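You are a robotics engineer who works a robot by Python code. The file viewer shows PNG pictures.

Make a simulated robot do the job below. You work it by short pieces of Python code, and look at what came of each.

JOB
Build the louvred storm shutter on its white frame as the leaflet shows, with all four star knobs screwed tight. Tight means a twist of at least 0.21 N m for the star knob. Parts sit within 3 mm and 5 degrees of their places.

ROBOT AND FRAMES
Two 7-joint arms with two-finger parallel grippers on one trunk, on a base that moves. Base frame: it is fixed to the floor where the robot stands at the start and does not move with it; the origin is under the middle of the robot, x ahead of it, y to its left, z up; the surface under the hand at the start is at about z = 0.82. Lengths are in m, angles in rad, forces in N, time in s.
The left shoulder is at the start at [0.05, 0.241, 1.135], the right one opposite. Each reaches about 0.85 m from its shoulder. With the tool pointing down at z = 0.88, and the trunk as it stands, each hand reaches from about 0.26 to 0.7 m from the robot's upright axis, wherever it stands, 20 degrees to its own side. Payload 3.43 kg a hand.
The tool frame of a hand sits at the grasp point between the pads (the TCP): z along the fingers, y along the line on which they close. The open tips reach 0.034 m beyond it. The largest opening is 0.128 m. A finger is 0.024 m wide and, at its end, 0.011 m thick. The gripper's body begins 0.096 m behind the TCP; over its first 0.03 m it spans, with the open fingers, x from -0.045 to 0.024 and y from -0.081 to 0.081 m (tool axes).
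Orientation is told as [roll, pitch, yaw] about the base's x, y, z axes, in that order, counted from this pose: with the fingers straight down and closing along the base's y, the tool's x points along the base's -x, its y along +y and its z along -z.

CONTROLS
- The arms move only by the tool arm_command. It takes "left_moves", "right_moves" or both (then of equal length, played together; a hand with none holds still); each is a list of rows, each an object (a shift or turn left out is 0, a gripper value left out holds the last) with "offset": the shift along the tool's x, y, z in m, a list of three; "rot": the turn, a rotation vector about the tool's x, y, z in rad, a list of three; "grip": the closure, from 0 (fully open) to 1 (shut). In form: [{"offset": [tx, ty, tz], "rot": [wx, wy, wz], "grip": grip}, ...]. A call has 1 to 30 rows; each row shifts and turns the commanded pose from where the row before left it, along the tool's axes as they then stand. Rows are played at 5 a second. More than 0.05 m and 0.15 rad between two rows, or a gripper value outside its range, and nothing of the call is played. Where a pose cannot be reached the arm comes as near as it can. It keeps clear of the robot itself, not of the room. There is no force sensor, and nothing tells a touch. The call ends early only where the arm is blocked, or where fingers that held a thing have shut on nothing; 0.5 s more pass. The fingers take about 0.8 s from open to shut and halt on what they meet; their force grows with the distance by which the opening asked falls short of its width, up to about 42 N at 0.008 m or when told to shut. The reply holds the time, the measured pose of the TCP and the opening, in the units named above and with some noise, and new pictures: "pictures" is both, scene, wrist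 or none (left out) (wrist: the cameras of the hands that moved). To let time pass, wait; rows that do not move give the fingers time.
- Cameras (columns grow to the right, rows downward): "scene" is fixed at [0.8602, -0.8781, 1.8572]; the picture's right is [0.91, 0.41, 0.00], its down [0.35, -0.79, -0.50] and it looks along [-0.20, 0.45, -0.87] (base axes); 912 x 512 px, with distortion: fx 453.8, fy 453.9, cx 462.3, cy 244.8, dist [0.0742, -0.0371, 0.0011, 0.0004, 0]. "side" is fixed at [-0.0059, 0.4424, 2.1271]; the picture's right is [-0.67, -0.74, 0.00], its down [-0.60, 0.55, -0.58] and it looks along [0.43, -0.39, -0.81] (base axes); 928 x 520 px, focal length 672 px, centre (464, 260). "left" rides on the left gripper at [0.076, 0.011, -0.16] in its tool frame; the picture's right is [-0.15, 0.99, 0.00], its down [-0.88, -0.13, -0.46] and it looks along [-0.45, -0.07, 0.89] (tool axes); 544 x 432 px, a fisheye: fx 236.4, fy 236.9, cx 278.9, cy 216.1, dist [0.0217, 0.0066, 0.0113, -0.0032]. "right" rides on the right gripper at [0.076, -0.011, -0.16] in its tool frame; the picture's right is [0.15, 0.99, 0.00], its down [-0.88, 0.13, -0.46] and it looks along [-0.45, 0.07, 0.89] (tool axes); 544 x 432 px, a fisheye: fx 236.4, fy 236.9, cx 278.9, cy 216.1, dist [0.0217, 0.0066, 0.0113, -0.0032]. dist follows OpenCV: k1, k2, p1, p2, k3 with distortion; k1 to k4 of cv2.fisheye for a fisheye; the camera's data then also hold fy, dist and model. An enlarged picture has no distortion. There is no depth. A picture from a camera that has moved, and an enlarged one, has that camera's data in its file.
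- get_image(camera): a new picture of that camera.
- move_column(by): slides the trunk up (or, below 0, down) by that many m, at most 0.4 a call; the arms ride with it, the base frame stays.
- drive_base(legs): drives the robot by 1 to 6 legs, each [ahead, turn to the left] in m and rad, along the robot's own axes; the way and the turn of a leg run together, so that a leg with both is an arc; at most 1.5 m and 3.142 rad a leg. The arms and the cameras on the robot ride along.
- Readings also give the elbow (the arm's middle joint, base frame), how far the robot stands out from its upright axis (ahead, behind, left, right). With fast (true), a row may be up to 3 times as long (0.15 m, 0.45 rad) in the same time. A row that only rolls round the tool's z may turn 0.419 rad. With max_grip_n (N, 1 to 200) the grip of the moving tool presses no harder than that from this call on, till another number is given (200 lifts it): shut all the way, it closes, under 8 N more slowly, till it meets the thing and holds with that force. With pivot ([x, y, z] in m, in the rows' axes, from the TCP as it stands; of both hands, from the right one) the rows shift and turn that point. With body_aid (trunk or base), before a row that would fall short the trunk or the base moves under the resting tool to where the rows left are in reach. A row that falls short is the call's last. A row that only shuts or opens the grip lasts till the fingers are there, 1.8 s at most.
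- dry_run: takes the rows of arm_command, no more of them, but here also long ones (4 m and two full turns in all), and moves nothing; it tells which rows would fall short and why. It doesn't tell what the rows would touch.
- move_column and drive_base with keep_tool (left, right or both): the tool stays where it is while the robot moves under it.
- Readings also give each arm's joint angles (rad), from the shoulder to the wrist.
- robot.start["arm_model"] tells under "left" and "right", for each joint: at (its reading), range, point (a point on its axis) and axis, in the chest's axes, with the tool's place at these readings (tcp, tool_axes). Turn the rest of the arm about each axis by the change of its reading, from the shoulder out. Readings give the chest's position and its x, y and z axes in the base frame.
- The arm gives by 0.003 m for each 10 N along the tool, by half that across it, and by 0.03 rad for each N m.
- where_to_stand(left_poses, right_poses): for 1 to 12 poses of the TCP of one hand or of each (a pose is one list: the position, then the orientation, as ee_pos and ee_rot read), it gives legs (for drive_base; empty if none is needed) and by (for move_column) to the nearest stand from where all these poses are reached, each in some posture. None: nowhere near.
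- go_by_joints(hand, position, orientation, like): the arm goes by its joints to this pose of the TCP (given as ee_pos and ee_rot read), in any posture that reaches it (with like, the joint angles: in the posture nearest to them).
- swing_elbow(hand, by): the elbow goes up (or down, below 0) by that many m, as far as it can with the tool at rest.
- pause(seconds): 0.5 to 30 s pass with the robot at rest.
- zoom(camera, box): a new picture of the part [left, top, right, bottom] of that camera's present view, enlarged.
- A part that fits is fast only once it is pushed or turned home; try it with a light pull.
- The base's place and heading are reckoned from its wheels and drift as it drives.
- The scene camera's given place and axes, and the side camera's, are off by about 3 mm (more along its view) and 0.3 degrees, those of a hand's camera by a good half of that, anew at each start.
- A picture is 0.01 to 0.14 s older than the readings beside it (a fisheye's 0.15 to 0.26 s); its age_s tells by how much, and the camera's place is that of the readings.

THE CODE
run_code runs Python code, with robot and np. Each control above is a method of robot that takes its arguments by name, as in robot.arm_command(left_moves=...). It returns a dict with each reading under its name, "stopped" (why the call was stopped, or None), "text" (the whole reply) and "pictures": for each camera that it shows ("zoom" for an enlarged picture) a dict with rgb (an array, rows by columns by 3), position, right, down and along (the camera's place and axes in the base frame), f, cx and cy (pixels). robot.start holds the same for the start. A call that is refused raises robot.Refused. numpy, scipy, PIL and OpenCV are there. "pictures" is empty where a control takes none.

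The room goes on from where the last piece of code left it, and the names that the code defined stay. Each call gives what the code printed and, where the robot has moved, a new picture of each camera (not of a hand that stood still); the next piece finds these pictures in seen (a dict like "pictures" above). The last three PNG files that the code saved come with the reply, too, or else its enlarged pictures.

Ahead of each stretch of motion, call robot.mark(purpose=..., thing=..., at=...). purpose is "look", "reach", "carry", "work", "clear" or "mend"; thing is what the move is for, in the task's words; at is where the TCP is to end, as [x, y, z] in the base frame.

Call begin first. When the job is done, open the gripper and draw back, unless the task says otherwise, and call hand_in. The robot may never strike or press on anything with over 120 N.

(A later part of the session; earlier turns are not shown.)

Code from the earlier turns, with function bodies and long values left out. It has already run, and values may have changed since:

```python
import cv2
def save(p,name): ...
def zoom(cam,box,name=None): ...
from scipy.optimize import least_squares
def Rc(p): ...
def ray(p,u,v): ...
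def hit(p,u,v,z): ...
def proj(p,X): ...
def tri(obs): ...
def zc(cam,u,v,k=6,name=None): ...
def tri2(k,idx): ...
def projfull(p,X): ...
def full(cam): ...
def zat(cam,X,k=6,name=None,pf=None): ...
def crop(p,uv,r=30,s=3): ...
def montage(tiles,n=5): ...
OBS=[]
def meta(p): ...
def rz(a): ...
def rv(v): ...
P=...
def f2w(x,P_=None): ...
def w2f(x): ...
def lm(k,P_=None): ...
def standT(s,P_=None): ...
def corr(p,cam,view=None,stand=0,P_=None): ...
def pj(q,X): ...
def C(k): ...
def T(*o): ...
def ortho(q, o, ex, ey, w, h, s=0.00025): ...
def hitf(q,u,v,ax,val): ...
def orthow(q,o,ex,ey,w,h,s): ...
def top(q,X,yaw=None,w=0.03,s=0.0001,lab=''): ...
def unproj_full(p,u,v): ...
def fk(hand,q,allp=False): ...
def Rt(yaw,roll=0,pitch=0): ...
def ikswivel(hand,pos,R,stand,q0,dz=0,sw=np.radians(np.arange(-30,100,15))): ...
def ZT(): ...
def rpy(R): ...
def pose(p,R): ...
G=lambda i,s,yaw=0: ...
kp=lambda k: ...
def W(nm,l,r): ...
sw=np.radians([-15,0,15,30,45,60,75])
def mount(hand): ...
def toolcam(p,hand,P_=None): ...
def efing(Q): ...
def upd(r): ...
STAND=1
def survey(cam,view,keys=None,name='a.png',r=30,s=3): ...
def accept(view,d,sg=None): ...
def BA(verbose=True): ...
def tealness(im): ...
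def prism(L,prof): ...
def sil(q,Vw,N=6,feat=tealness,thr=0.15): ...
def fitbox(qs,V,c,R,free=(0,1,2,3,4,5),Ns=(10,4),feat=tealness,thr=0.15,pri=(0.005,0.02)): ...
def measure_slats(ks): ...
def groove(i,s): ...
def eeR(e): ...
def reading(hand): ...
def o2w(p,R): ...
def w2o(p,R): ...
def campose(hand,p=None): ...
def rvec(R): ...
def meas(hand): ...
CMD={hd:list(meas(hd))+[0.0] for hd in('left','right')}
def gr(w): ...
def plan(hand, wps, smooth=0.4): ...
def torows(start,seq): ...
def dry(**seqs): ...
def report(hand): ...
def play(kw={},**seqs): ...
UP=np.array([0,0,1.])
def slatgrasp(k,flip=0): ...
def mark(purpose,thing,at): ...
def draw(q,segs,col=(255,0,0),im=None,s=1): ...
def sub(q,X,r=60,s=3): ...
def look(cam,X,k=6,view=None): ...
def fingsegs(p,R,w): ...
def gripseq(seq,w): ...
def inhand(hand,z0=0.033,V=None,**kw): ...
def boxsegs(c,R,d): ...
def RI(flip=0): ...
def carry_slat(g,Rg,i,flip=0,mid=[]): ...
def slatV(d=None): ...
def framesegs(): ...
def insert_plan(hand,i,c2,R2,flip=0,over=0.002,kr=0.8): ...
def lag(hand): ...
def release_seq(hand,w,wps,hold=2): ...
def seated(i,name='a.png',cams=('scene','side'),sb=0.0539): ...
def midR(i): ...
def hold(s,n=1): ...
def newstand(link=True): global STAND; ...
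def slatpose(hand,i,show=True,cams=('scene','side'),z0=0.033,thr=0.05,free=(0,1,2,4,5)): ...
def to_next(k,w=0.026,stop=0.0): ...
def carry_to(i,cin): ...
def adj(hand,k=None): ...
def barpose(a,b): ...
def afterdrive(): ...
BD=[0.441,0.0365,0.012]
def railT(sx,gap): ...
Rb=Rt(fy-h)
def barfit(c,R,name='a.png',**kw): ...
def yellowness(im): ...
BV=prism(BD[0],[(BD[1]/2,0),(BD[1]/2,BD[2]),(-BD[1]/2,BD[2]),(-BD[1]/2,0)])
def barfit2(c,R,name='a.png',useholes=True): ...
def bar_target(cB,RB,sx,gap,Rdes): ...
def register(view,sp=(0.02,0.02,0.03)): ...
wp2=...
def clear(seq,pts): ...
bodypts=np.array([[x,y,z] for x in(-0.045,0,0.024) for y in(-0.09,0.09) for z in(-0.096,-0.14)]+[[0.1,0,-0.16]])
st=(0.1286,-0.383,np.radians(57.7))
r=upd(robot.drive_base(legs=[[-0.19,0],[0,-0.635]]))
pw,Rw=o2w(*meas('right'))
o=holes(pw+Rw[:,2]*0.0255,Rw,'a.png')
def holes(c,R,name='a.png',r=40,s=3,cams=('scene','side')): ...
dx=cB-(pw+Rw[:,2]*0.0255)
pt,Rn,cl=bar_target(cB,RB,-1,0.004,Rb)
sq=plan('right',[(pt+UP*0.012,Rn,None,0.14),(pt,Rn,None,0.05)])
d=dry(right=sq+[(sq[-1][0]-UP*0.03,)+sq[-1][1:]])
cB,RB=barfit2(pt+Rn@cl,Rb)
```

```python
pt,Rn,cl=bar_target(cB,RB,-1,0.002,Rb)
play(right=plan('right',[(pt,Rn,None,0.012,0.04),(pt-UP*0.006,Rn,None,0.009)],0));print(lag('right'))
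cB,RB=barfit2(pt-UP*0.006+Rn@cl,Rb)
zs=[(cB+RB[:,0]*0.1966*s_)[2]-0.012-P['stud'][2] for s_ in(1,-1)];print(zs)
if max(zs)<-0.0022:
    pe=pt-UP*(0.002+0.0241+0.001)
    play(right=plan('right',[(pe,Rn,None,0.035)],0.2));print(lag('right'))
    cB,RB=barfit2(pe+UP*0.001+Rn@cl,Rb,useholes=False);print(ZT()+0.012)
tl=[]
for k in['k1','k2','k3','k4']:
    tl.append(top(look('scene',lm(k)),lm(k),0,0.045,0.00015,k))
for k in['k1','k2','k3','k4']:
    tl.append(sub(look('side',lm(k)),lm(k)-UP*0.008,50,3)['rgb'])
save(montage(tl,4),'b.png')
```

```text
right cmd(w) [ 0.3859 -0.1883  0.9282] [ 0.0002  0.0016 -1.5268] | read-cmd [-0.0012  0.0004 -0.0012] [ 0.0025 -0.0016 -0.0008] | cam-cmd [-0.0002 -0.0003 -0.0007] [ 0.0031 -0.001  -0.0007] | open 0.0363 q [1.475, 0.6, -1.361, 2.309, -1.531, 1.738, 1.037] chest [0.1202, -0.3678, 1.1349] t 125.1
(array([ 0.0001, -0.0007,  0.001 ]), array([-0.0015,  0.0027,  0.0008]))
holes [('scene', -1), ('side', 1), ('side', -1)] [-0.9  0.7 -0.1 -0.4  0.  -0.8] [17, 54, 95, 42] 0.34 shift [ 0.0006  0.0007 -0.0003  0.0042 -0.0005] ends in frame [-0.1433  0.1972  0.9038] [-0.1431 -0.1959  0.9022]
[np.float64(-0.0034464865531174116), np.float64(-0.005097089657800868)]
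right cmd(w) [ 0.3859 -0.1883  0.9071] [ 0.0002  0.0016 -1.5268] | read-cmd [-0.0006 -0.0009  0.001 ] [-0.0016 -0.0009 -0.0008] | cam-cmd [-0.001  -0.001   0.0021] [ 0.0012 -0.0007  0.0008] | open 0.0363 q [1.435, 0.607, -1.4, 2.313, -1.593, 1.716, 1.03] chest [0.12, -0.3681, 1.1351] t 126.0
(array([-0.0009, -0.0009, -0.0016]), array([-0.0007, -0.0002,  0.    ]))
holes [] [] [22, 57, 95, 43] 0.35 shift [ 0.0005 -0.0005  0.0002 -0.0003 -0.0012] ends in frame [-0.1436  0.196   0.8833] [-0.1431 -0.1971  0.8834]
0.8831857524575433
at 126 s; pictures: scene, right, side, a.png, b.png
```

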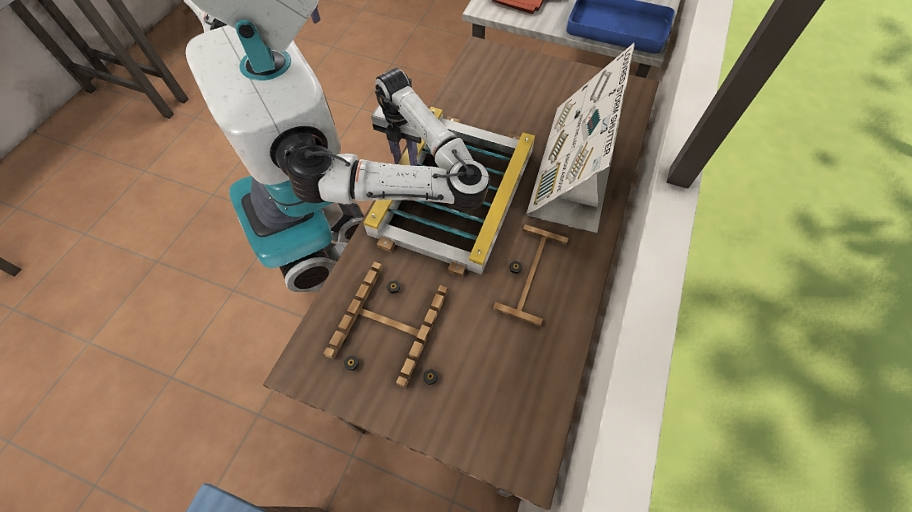

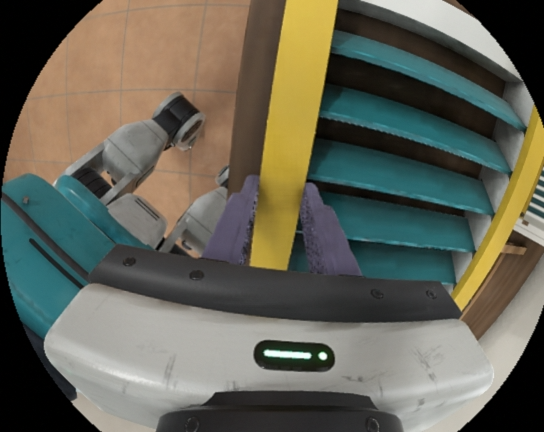

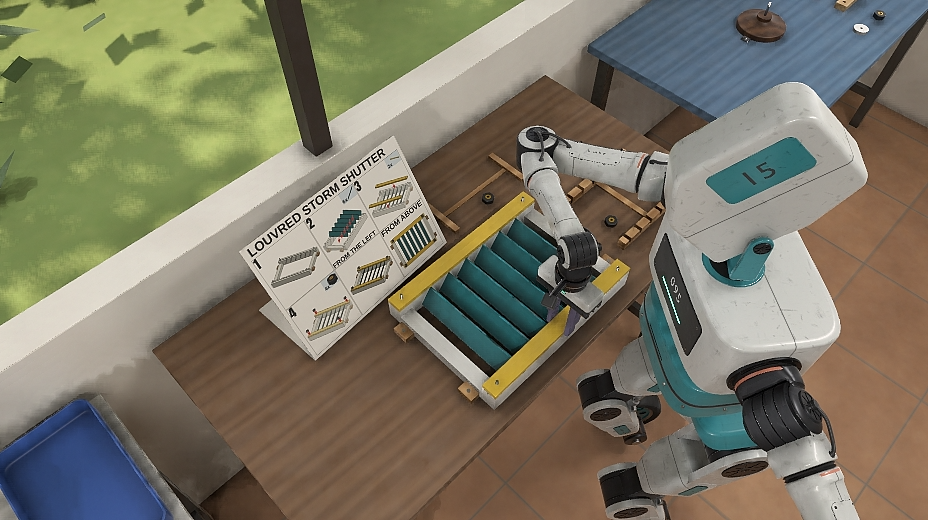

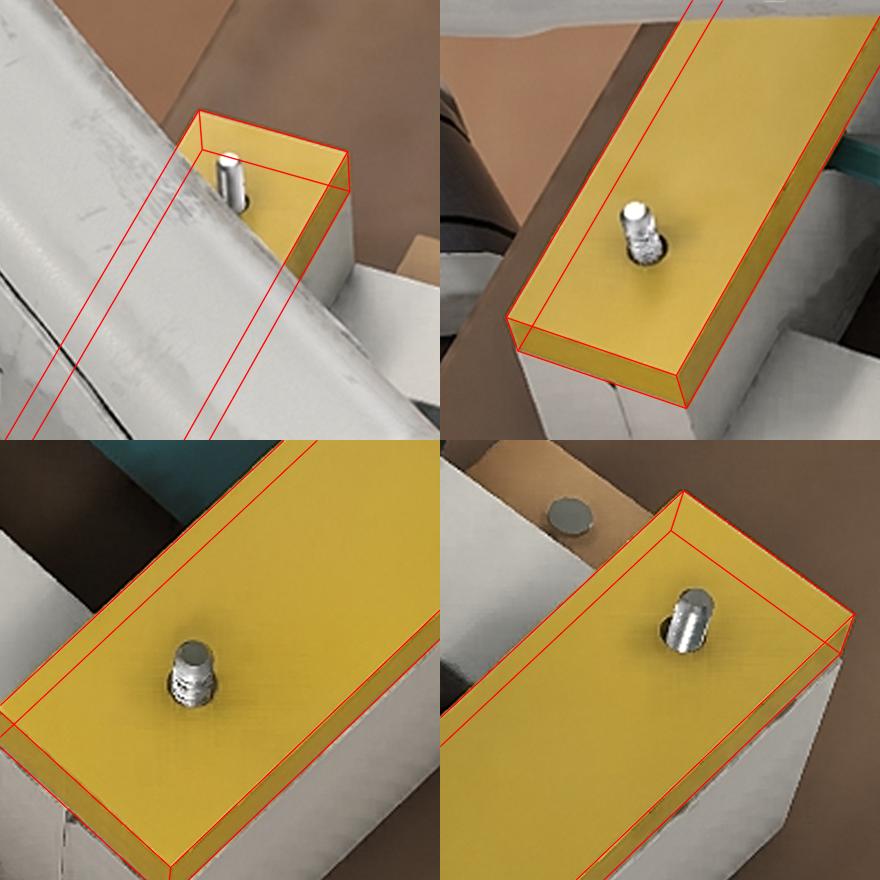

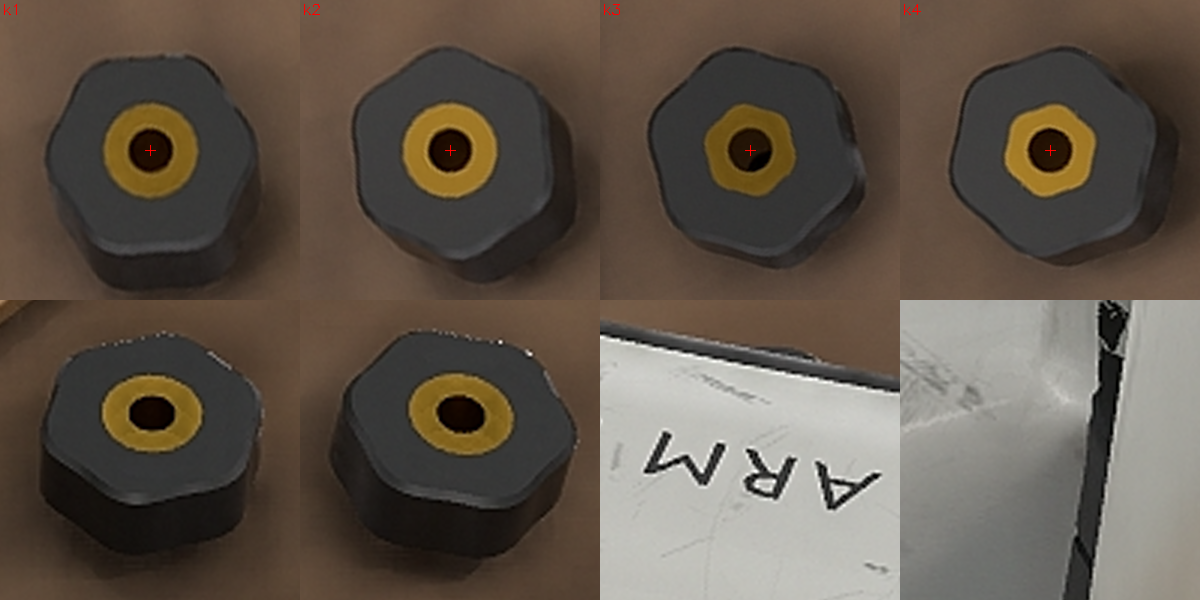

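```python
LOBE={'k1':np.radians(3),'k2':np.radians(33),'k3':np.radians(45),'k4':np.radians(17)}
BARS={-1:(cB,RB)}
cF,RF=barfit2(f2w([0.1436,0.0005,0.8833]),Rb,None,False);BARS[1]=(cF,RF)
KZ=0.0195
pw,Rw=o2w(*CMD['right'][:2]);g=lm('k1')+UP*KZ;Rg=Rt(LOBE['k1'])
wp=[(pw+UP*0.025,Rw,None,0.1),(pw+[0.04,0,0.055],Rt(-1.35),None,0.18),(g+UP*0.10,Rg,0.048,0.2),(g+UP*0.025,Rg,None,0.12)]
sq=release_seq('right',0.056,wp,2)
ext=plan('right',wp+[(g,Rg,None,0.1),(g+UP*0.1,Rg,None,0.2),(lm('studFL')+UP*0.06,Rt(0.8),None,0.2),(lm('studFL')+UP*0.025,Rt(0.8),None,0.2)])
d=dry(right=ext);print(d);assert 'every' in d
mark('reach','star knob',g)
r=play(right=hold(sq));adj('right');print(r['text'])
survey('right','right10',['clNL','clFL','studNL','studFL','clNR','studNR','clFR','studFR','k1','k2','k3','k4'],name='a.png',r=45,s=2);
```

```text
holes [] [] [56, 69, 79, 51] 0.28 shift [-0.      0.0002  0.0001  0.0003 -0.004 ] ends in frame [0.1428 0.1973 0.8835] [ 0.1444 -0.1958  0.8834]
every row is in reach
right cmd(w) [ 0.7742 -0.3459  0.8818] [0.     0.     0.0524] | read-cmd [-0.0019 -0.0004 -0.0005] [ 0.0031 -0.0018  0.002 ] | cam-cmd [-0.0021  0.0001 -0.    ] [0.0029 0.0001 0.0035] | open 0.0503 q [1.243, 1.484, -1.267, 1.677, -1.602, 1.545, -2.056] chest [0.1201, -0.3679, 1.1349] t 131.2
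adj [-0.001  -0.0001 -0.0003  0.0009  0.0002 -0.0002]
time: 131.2
left_ee_pos: [-0.136, 0.1524, 0.9904]
left_ee_rot: [-0.002, 0.002, 1.374]
left_opening: 0.0586
left_joint angles: [2.241, 1.798, -1.815, 1.991, 1.613, -2.005, 0.632]
left_elbow: [-0.3239, -0.0448, 1.096]
right_ee_pos: [0.7648, -0.3361, 0.8813]
right_ee_rot: [0.003, -0.002, 0.068]
right_opening: 0.0503
right_joint angles: [1.243, 1.484, -1.267, 1.677, -1.602, 1.545, -2.056]
right_elbow: [0.6228, -0.6034, 1.1249]
right joints allow a turn about the tool's z of: [5.061, -0.873]
trunk travel left (down, up): [-0.306, 0.095]
robot x, y, heading: [0.1201, -0.372, 0.962]
stands out: [0.46, 0.28, 0.602, 0.601]
chest position: [0.1201, -0.3679, 1.1349]
chest axes: [[0.5711, 0.8209, 0.0], [-0.8209, 0.5711, 0.0], [0.0, 0.0, 1.0]]
at 131 s; pictures: scene, right, side, a.png
```

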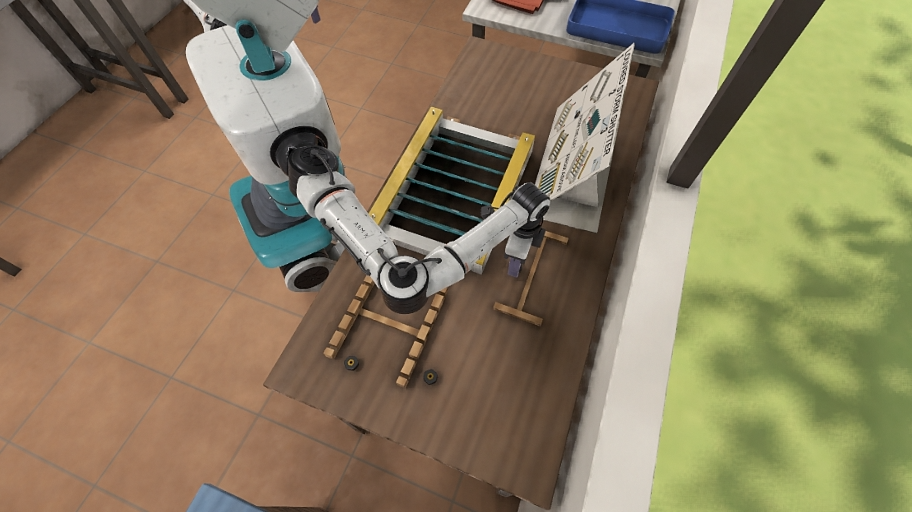

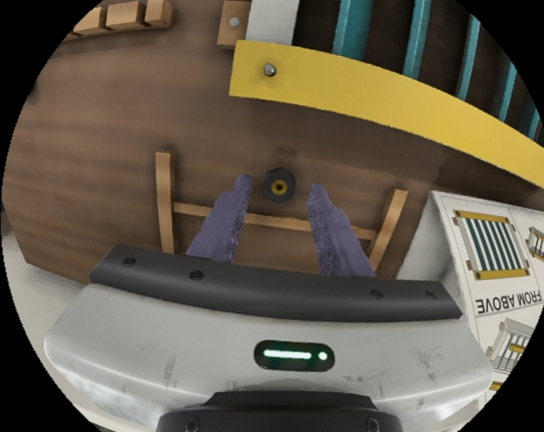

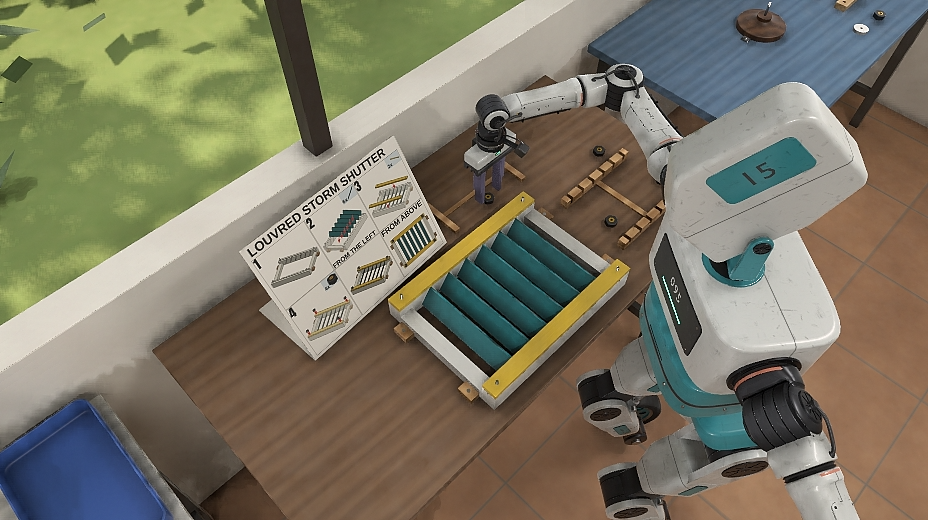

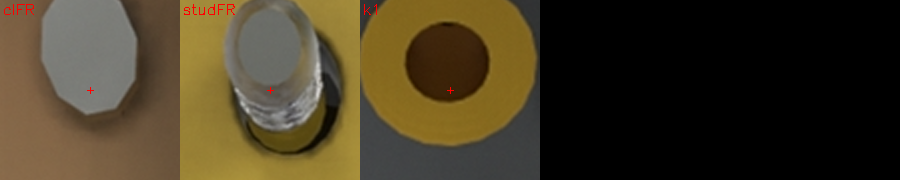

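```python
accept('right10',{'clFR':(89.5,50),'studFR':(269,48),'k1':(447.5,61.5)},0.9);register('right10',(0.002,0.002,0.008))
def knobcam(z=KZ,name=None):
    pf=toolcam(full('right'),'right');q=toolcam(zat('right',np.array([0,0,z]),6,pf=pf),'right')
    s=0.0001;w=0.05;im=orthow(q,np.array([w/2,-w/2,z]),np.array([0,1.,0]),np.array([-1.,0,0]),w,w,s);f=im.astype(np.float32)
    yy,xx=np.mgrid[:500,:500];m=((f[...,0]-f[...,2])/(f[...,0]+f[...,2]+8)>0.17)
    nl,lab,stt,cen=cv2.connectedComponentsWithStats(m.astype(np.uint8));best=None
    for j in range(1,nl):
        x,y,ww,hh,a=stt[j]
        if 110<ww<170 and 110<hh<170: best=j
    out=None
    if best:
        cnt=max(cv2.findContours((lab==best).astype(np.uint8),cv2.RETR_EXTERNAL,cv2.CHAIN_APPROX_NONE)[0],key=len);M=cv2.moments(cnt)
        u,v=M['m10']/M['m00'],M['m01']/M['m00'];out=np.array([w/2-v*s,-w/2+u*s,2*np.sqrt(M['m00']/np.pi)*s])
        cv2.drawMarker(im,(int(round(u)),int(round(v))),(0,255,255),1,10)
    cv2.drawMarker(im,(250,250),(255,0,0),0,10)
    if name: save(im,name)
    return out,im
pw,Rw=o2w(*meas('right'));zz=pw[2]-P['zk'][0];o,_=knobcam(zz);print(zz,o,Rw.T@(lm('k1')-pw))
pc,Rc_=o2w(*CMD['right'][:2]);gg=pc+Rw@np.array([o[0],o[1],0]);gg[2]=g[2]
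play(right=plan('right',[(gg,Rg,0.042,0.06)],0.2)+[(*w2o(gg,Rg),1.0)],kw=dict(max_grip_n=15))
o,_=knobcam(KZ,'a.png');print(o)
```

```text
stand [ 0.009  -0.0021 -0.0113] view [-0.0001  0.0002  0.     -0.0009 -0.0002 -0.0005] res [-0.3  0.4  0.3 -0.4 -0.1  0.2]
0.04422247693446091 [ 0.0003 -0.0009  0.0142] [-0.0001 -0.0008  0.0442]
right cmd(w) [ 0.7747 -0.3461  0.8568] [0.     0.     0.0524] | read-cmd [0.0007 0.0008 0.0009] [-0.0008 -0.0031  0.0024] | cam-cmd [-0.001  -0.001   0.0016] [-0.0019 -0.0025  0.0045] | open 0.0292 q [1.197, 1.473, -1.292, 1.667, -1.618, 1.482, -2.056] chest [0.1201, -0.3679, 1.1349] t 134.0
[ 0.0014 -0.0001  0.0142]
at 134 s; pictures: scene, right, side, a.png
```

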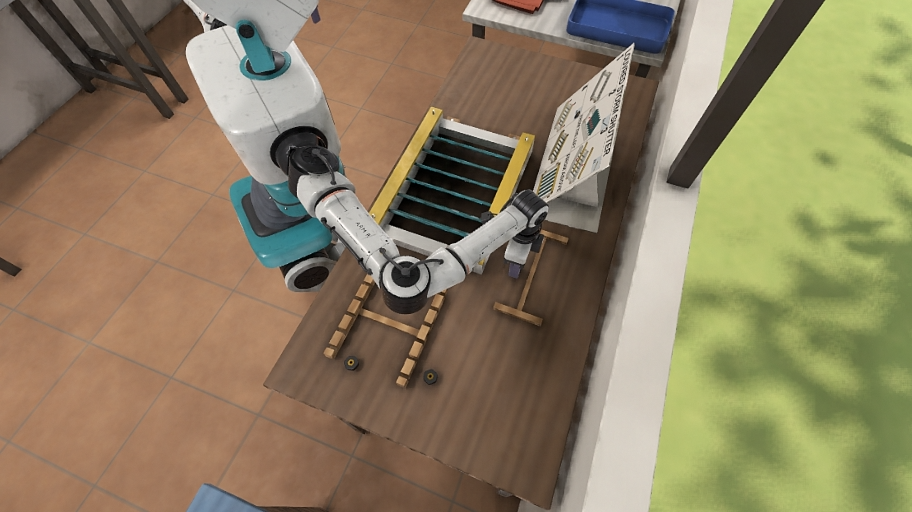

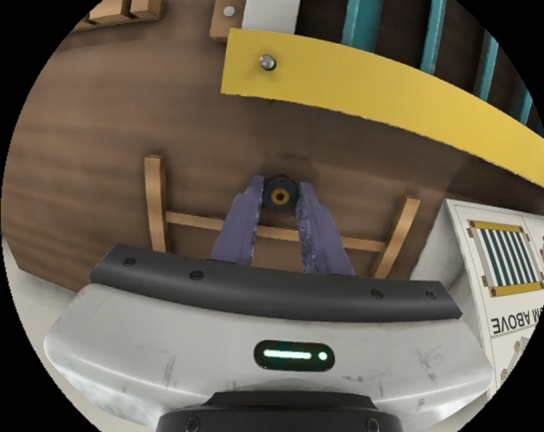

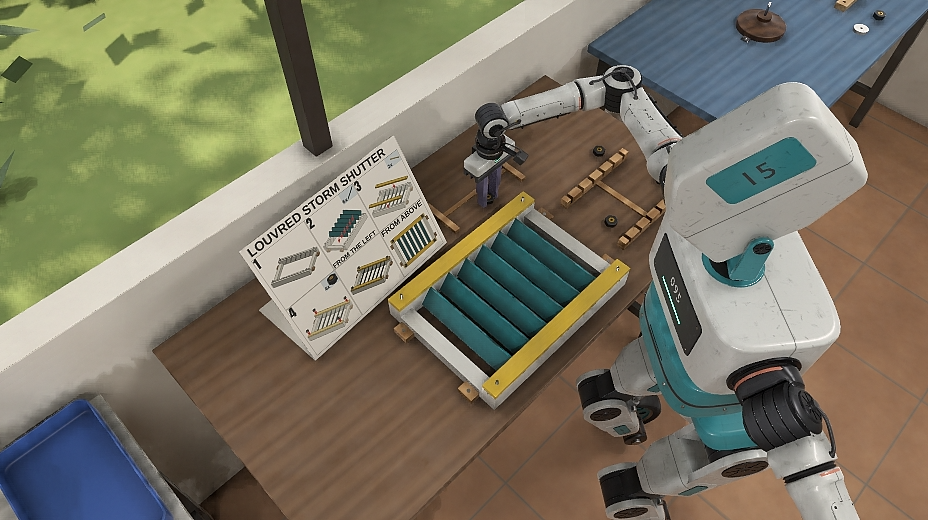

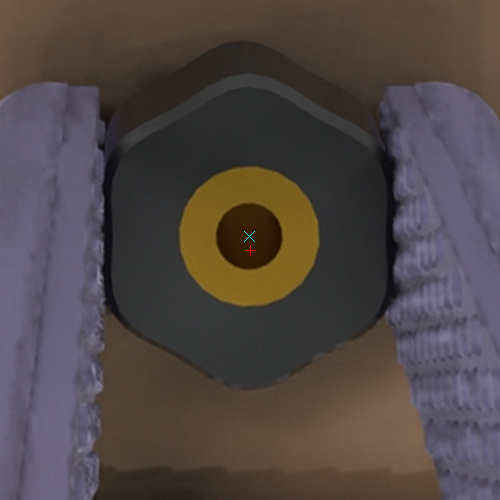

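```python
adj('right')
def knobheld():
    z=o2w(*meas('right'))[0][2]-P['zk'][0];o,_=knobcam(z);return np.array([o[0],o[1],z])
kin=knobheld();print(kin)
KH=0.018
def overstud(k,R,gap): return lm(k)+UP*(gap+KH)-R@kin
def carry_knob(k,yaw,mid=[]):
    pw,Rw=o2w(*CMD['right'][:2]);Rs=Rt(yaw)
    sq=plan('right',[(pw+UP*0.02,Rw,None,0.1),(np.r_[pw[:2],0.96],Rw,None,0.2)]+mid+[(overstud(k,Rs,0.025),Rs,None,0.22),(overstud(k,Rs,0.004),Rs,None,0.05)])
    d=dry(right=sq);print(d,clear(sq,bodypts));assert 'every' in d and clear(sq,bodypts)>0.015
    mark('carry','star knob',overstud(k,Rs,0))
    r=play(right=hold(sq));adj('right');print(r["right joints allow a turn about the tool's z of"])
def knobsegs(c,R):
    S_=[];a=np.linspace(0,2*np.pi,37);rr=0.0152+0.0008*np.cos(6*a)
    for r_,z in((rr,0.001),(rr,0.012),(0.0071+0*a,0)):
        X=np.c_[r_*np.cos(a),r_*np.sin(a),z+0*a]@R.T+c;S_+=list(zip(X[:-1],X[1:]))
    return S_
def circ(c,r_):
    a=np.linspace(0,2*np.pi,25);X=np.c_[r_*np.cos(a),r_*np.sin(a),0*a]+c;return list(zip(X[:-1],X[1:]))
def knobviews(k,c=None,name='a.png',ov=True):
    pw,Rw=o2w(*meas('right'));c=pw+Rw@kin if c is None else c;tl=[]
    for cam in('scene','side'):
        q=sub(look(cam,lm(k)),lm(k)+UP*0.005,70,3.5);tl.append(draw(q,knobsegs(c,Rw) if ov else []))
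    save(np.hstack(tl),name)
carry_knob('studFL',0.87,[(np.array([0.68,-0.2,0.962]),Rt(0.4),None,0.22)])
knobviews('studFL')
q=look('right',lm('studFL'),3);c1,R1=BARS[1]
save(draw(q,boxsegs(c1+R1[:,2]*0.006,R1,BD)+circ(lm('clFL'),0.004)+circ(lm('studFL'),0.003)),'b.png')
```

```text
adj [-0.0001 -0.      0.0006 -0.0005 -0.0011  0.0008]
[ 0.0009 -0.0001  0.0207]
every row is in reach 0.07319707856149549
right cmd(w) [0.6631 0.0216 0.938 ] [0.   0.   0.87] | read-cmd [-0.0001  0.0015 -0.0001] [ 0.0031 -0.0025  0.0057] | cam-cmd [ 0.0008  0.0021 -0.0002] [ 0.0018 -0.0035  0.0058] | open 0.0292 q [1.559, 0.3, -1.344, 0.752, -1.745, 1.71, -2.627] chest [0.1197, -0.3682, 1.133] t 137.7
adj [-0.0001  0.0006  0.      0.0002 -0.0008  0.0009]
[5.585, -0.349]
at 138 s; pictures: scene, right, side, a.png, b.png
```

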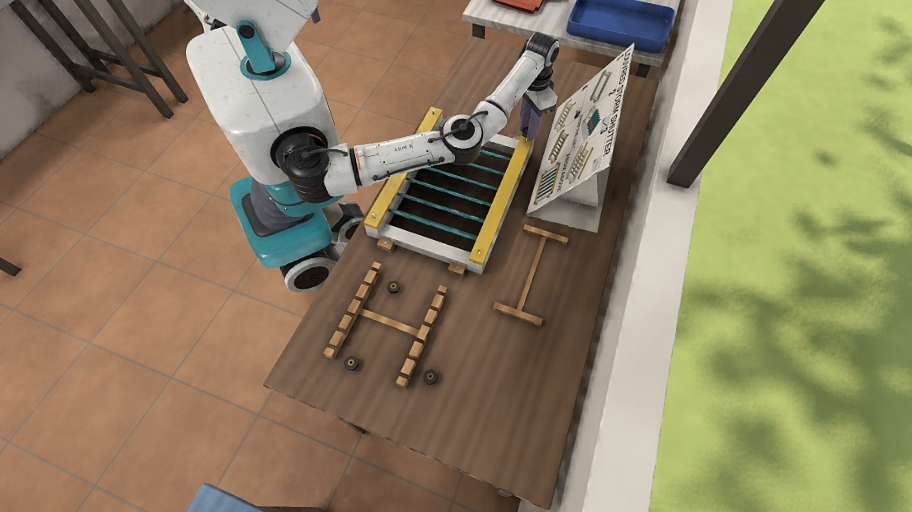

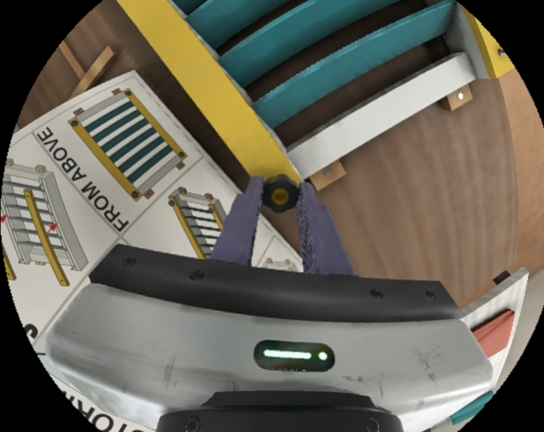

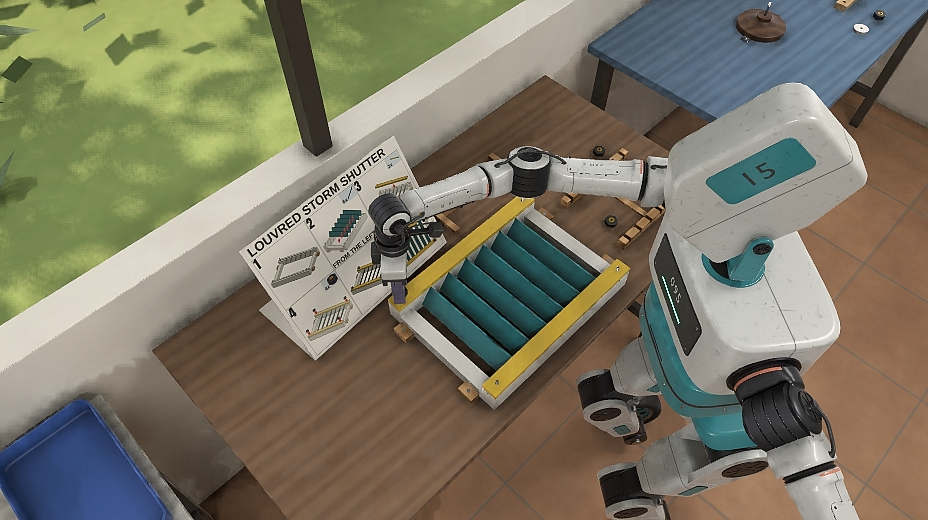

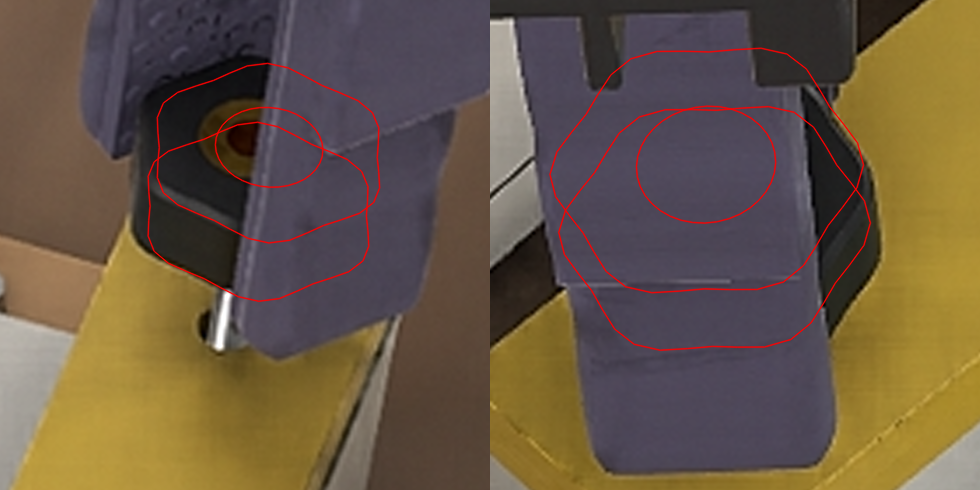

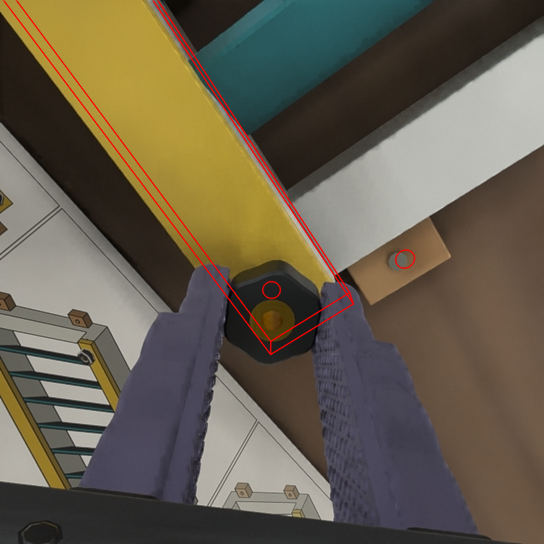

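```python
survey('right','right11',['clNL','clFL','studNL'],name='a.png',r=40,s=3);print(knobcam(kin[2])[0])
```

```text
[ 0.0009 -0.0001  0.0143]
at 138 s; pictures: a.png
```

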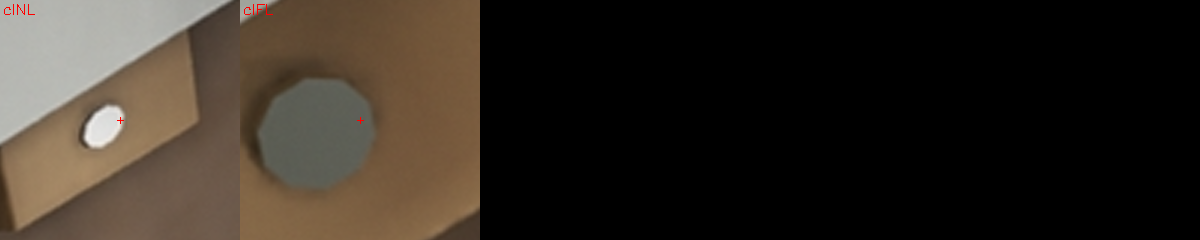

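```python
accept('right11',{'clNL':(103,126),'clFL':(316.5,133)},0.7)
def handpose(view,k):
    pw,Rw=o2w(*meas('right'));O=[o for o in OBS if o['view']==view];c1,R1=BARS[1 if k[-2]=='F' else -1];Vw=BV@R1.T+c1
    raws=[look('right',lm(k)+(c1-lm(k))*0.18,4)['raw']]
    def cam(p,x):
        t=toolcam(p,'right');R=rv(x[3:])@Rw;t.update(position=pw+x[:3]+R@t['position'],R=R@t['R']);return t
    x=np.zeros(6)
    for N in(0,6,4):
        Es=[sil(cam(p,x),Vw,N,yellowness,0.3) if N else [] for p in raws]
        def res(x):
            r=[(pj(cam(o['p'],x),lm(o['key']))-o['uv'])/o['s'] for o in O]
            for p,e in zip(raws,Es):
                if not e: continue
                uv=pj(cam(p,x),Vw);I=[a[0] for a in e];J=[a[1] for a in e];X=np.array([a[2] for a in e])
                dd=uv[J]-uv[I];dd/=np.linalg.norm(dd,axis=1)[:,None];w=X-uv[I];r.append((w[:,0]*dd[:,1]-w[:,1]*dd[:,0])/np.sqrt(len(e))/0.8)
            return np.concatenate(r+[x/[0.003,0.003,0.0007,0.0012,0.0012,0.004]])
        s=least_squares(res,x,x_scale=1e-3);x=s.x
    print('hand shift',x,'res',s.fun[:2*len(O)].round(1),[len(e) for e in Es])
    return pw+x[:3],rv(x[3:])@Rw
ph,Rh=handpose('right11','studFL');kc=ph+Rh@kin;kb=kc+Rh[:,2]*KH;print('knob bottom - stud',kb-lm('studFL'),rpy(Rh))
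knobviews('studFL',kc)
```

```text
hand shift [-0.0025  0.0009  0.0002  0.0001  0.0002 -0.    ] res [ 0.3 -0.2 -0.3  0.2] [71]
knob bottom - stud [-0.002   0.0028  0.004 ] [-0.0006 -0.0037  0.8757]
at 138 s; pictures: a.png
```

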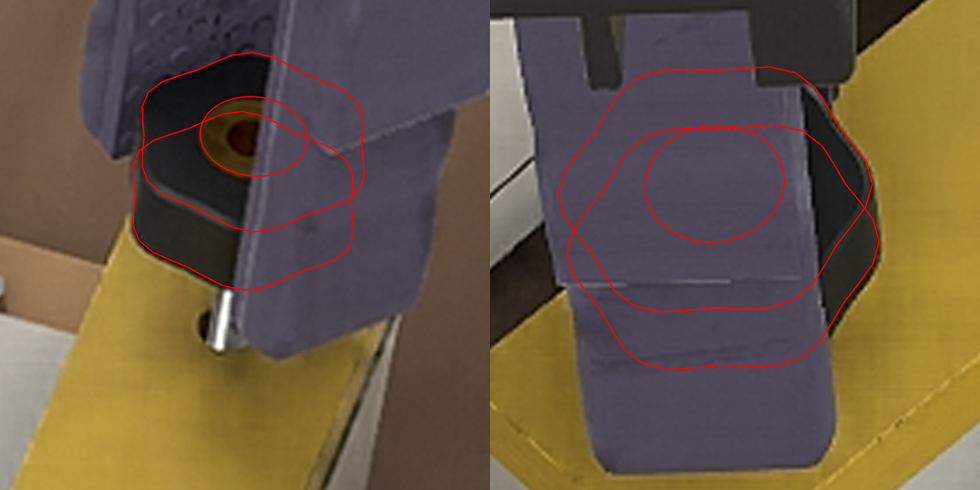

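```python
VN=[11]
def autocleats(keys):
    VN[0]+=1;view='rightA%d'%VN[0];out=[]
    for k in keys:
        X=lm(k);q=look('right',X)
        if q is None: continue
        im=orthow(q,X+[-0.012,0.012,0],np.array([1.,0,0]),np.array([0,-1.,0]),0.024,0.024,0.0001).astype(np.float32)
        sat=(im[...,0]-im[...,2])/(im[...,0]+im[...,2]+8);m=sat<0.16
        nl,lab,stt,cen=cv2.connectedComponentsWithStats(cv2.morphologyEx(m.astype(np.uint8),cv2.MORPH_OPEN,np.ones((5,5))))
        for j in range(1,nl):
            x,y,w,hh,a=stt[j]
            if 68<w<92 and 68<hh<92 and 4000<a<5800:
                Xo=X+[-0.012+cen[j][0]*1e-4,0.012-cen[j][1]*1e-4,0]
                out.append(dict(view=view,p=meta(q['raw']),key=k,uv=pj(q,Xo),s=0.8))
    return out
def handpose(k,verbose=True):
    pw,Rw=o2w(*meas('right'));O=autocleats(['clN'+k[-1],'clF'+k[-1]]);c1,R1=BARS[1 if k[-2]=='F' else -1];Vw=BV@R1.T+c1
    raws=[look('right',lm(k)+(c1-lm(k))*0.1,4)['raw']]
    def cam(p,x):
        t=toolcam(p,'right');R=rv(x[3:])@Rw;t.update(position=pw+x[:3]+R@t['position'],R=R@t['R']);return t
    x=np.zeros(6)
    for N in(0,10,4):
        Es=[sil(cam(p,x),Vw,N,yellowness,0.3) if N else [] for p in raws]
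        def res(x):
            r=[(pj(cam(o['p'],x),lm(o['key']))-o['uv'])/o['s'] for o in O]
            for p,e in zip(raws,Es):
                if not e: continue
                uv=pj(cam(p,x),Vw);I=[a[0] for a in e];J=[a[1] for a in e];X=np.array([a[2] for a in e])
                dd=uv[J]-uv[I];dd/=np.linalg.norm(dd,axis=1)[:,None];w=X-uv[I];r.append((w[:,0]*dd[:,1]-w[:,1]*dd[:,0])/np.sqrt(len(e))/0.8)
            return np.concatenate(r+[x/[0.003,0.003,0.0007,0.0012,0.0012,0.004]])
        s=least_squares(res,x,x_scale=1e-3);x=s.x
    if verbose: print('hand shift',x,[o['key'] for o in O],'res',s.fun[:2*len(O)].round(1),[len(e) for e in Es])
    return pw+x[:3],rv(x[3:])@Rw
def fixstand(ph):
    # fold the measured offset of the hand into the stand's drift
    pw,_=o2w(*meas('right'));P['stand%d'%STAND][:2]+=(ph-pw)[:2]
ph,Rh=handpose('studFL');fixstand(ph)
def knoberr(k):
    ph,Rh=handpose(k);e=ph+Rh@kin+Rh[:,2]*KH-lm(k);print('knob bottom - stud',e,'tilt',rpy(Rh)[:2]);return e,ph,Rh
e,ph,Rh=knoberr('studFL')
pc,Rc_=o2w(*CMD['right'][:2])
play(right=hold(plan('right',[(pc-e+UP*0.001,Rc_,None,0.012)],0)))
e,ph,Rh=knoberr('studFL');knobviews('studFL',ph+Rh@kin)
```

```text
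hand shift [-0.0025  0.001  -0.0001  0.     -0.      0.0004] ['clFL'] res [-0.2  0.1] [61]
hand shift [-0.      0.     -0.0001  0.     -0.0001  0.0005] ['clFL'] res [-0.1  0.1] [60]
knob bottom - stud [-0.002   0.0029  0.0037] tilt [-0.0008 -0.0038]
right cmd(w) [0.6626 0.0203 0.9353] [-0.0005 -0.0007  0.8709] | read-cmd [0.0001 0.0006 0.0004] [ 0.0044 -0.003   0.0048] | cam-cmd [ 0.0003 -0.0003 -0.0002] [0.0009 0.0002 0.0037] | open 0.0292 q [1.55, 0.318, -1.344, 0.777, -1.745, 1.707, -2.621] chest [0.1198, -0.3682, 1.133] t 138.8
hand shift [-0.0002  0.0003 -0.0003  0.     -0.0001 -0.0013] ['clFL'] res [-0.2  0.2] [55]
knob bottom - stud [-0.0004 -0.0007  0.0011] tilt [ 0.0001 -0.0037]
at 139 s; pictures: scene, right, side, a.png
```

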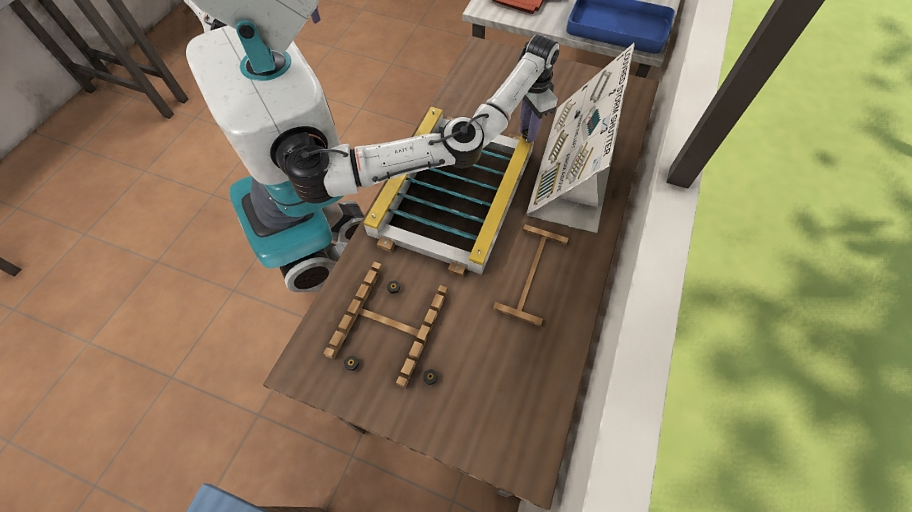

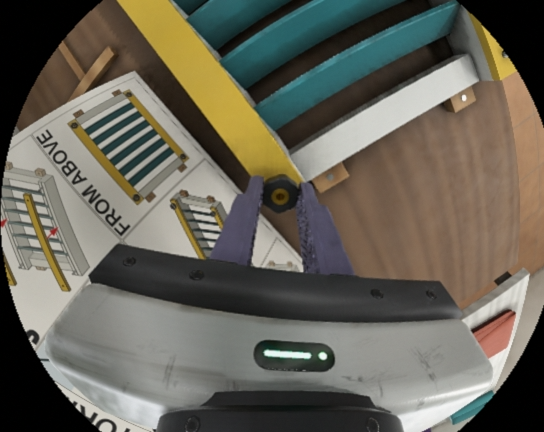

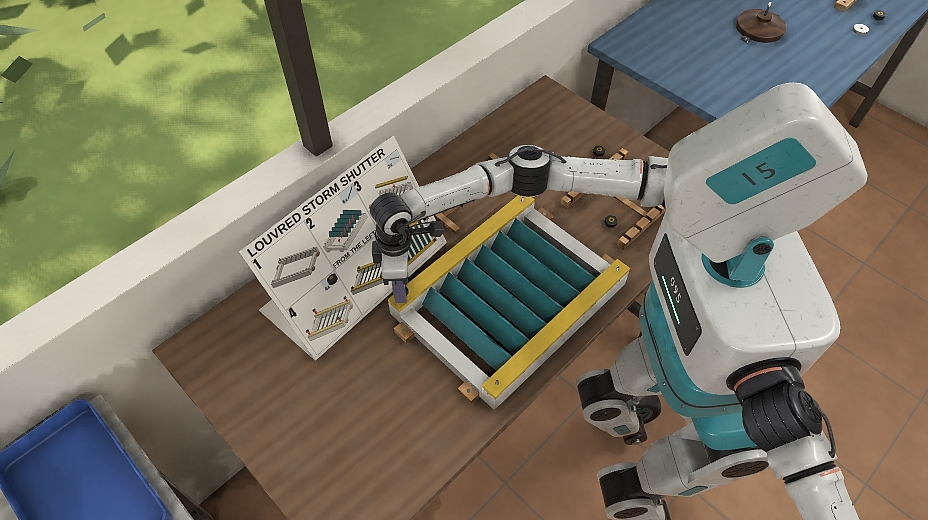

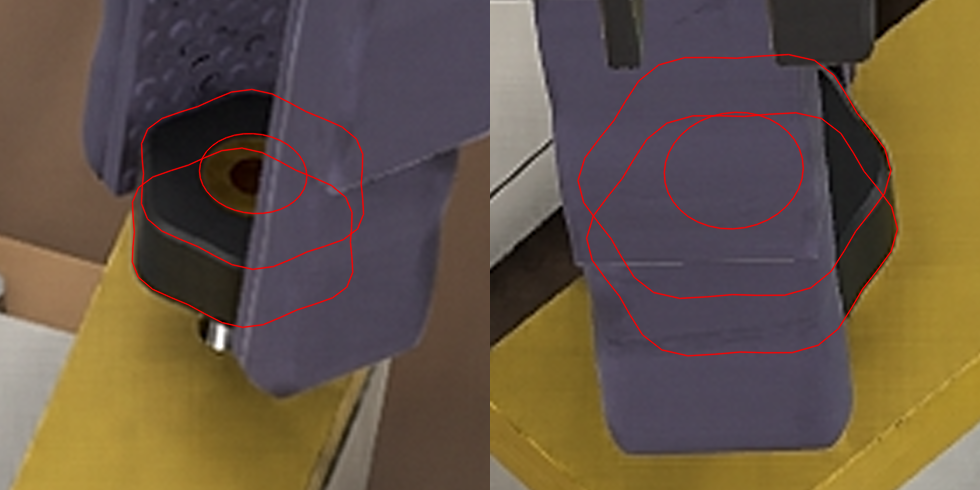

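```python
pc,Rc_=o2w(*CMD['right'][:2])
mark('work','star knob',overstud('studFL',Rc_,-0.012))
play(right=hold(plan('right',[(pc-e+UP*0.0005,Rc_,None,0.006),(pc-e-UP*0.003,Rc_,None,0.009)],0)));print(lag('right'))
e,ph,Rh=knoberr('studFL');knobviews('studFL',ph+Rh@kin);print(knobcam(kin[2])[0])
```

```text
right cmd(w) [0.663  0.021  0.9312] [-0.0005 -0.0007  0.8709] | read-cmd [-0.0001  0.0014 -0.    ] [ 0.0044 -0.003   0.0048] | cam-cmd [-0.0003  0.0003  0.    ] [ 0.0028 -0.0018  0.0031] | open 0.0292 q [1.545, 0.314, -1.346, 0.766, -1.747, 1.698, -2.627] chest [0.1197, -0.3681, 1.133] t 139.7
(array([-0.0005,  0.0007,  0.    ]), array([-0.0005, -0.0043, -0.004 ]))
hand shift [ 0.0009 -0.0002 -0.0001 -0.     -0.0001  0.0004] ['clFL'] res [-0.2  0.1] [58]
knob bottom - stud [ 0.0007  0.0002 -0.0029] tilt [-0.0001 -0.0051]
[ 0.0009 -0.0001  0.0143]
at 140 s; pictures: scene, right, side, a.png
```

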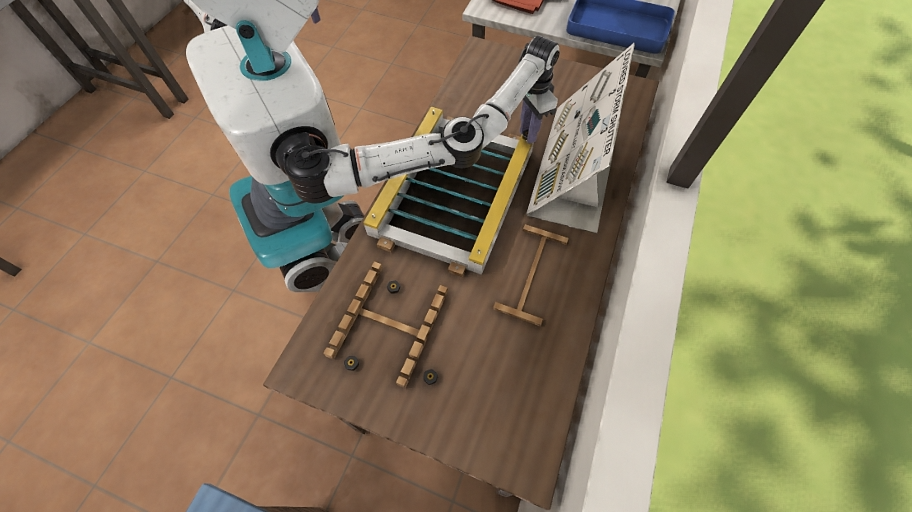

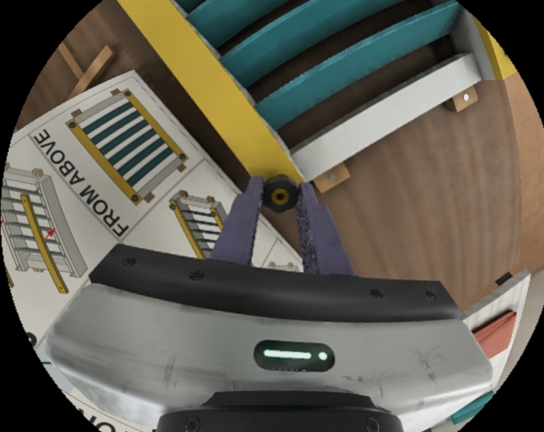

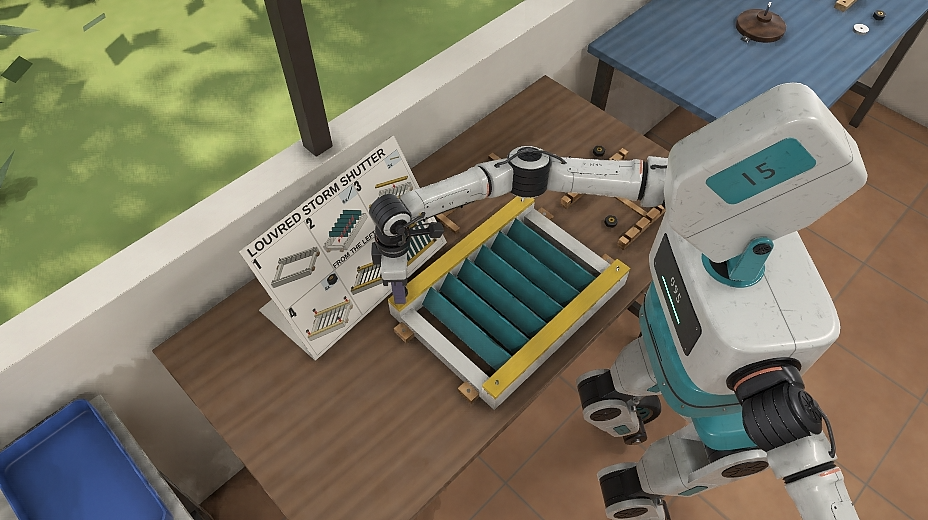

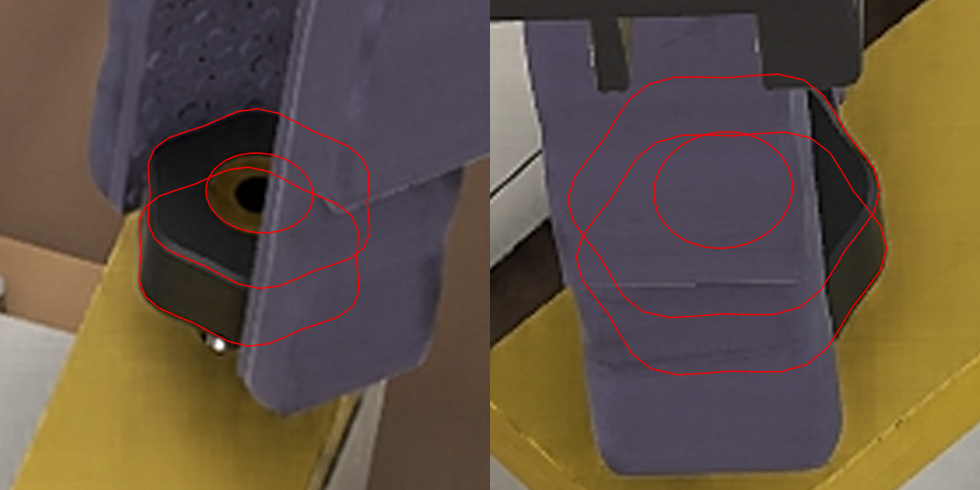

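```python
pc,Rc_=o2w(*CMD['right'][:2])
play(right=hold(plan('right',[(pc+[-0.0004,-0.0001,-0.003],Rc_,None,0.009)],0)));print(lag('right'))
e,ph,Rh=knoberr('studFL');knobviews('studFL',ph+Rh@kin);print(knobcam(kin[2])[0])
```

```text
right cmd(w) [0.6626 0.0209 0.9282] [-0.0005 -0.0007  0.8709] | read-cmd [-0.     -0.0002 -0.0011] [ 0.0044 -0.003   0.0048] | cam-cmd [-0.0001 -0.0004  0.0008] [0.002  0.0007 0.005 ] | open 0.0292 q [1.539, 0.319, -1.347, 0.777, -1.747, 1.695, -2.621] chest [0.1197, -0.3681, 1.133] t 140.4
(array([ 0.0003, -0.0002,  0.0001]), array([-0.0012, -0.0032, -0.0049]))
hand shift [ 0.0006  0.0005 -0.0001 -0.     -0.0001  0.0002] ['clFL'] res [-0.1 -0. ] [59]
knob bottom - stud [ 0.0001 -0.0004 -0.006 ] tilt [ 0.0006 -0.0039]
[ 0.0009 -0.0001  0.0143]
at 140 s; pictures: scene, side, a.png
```

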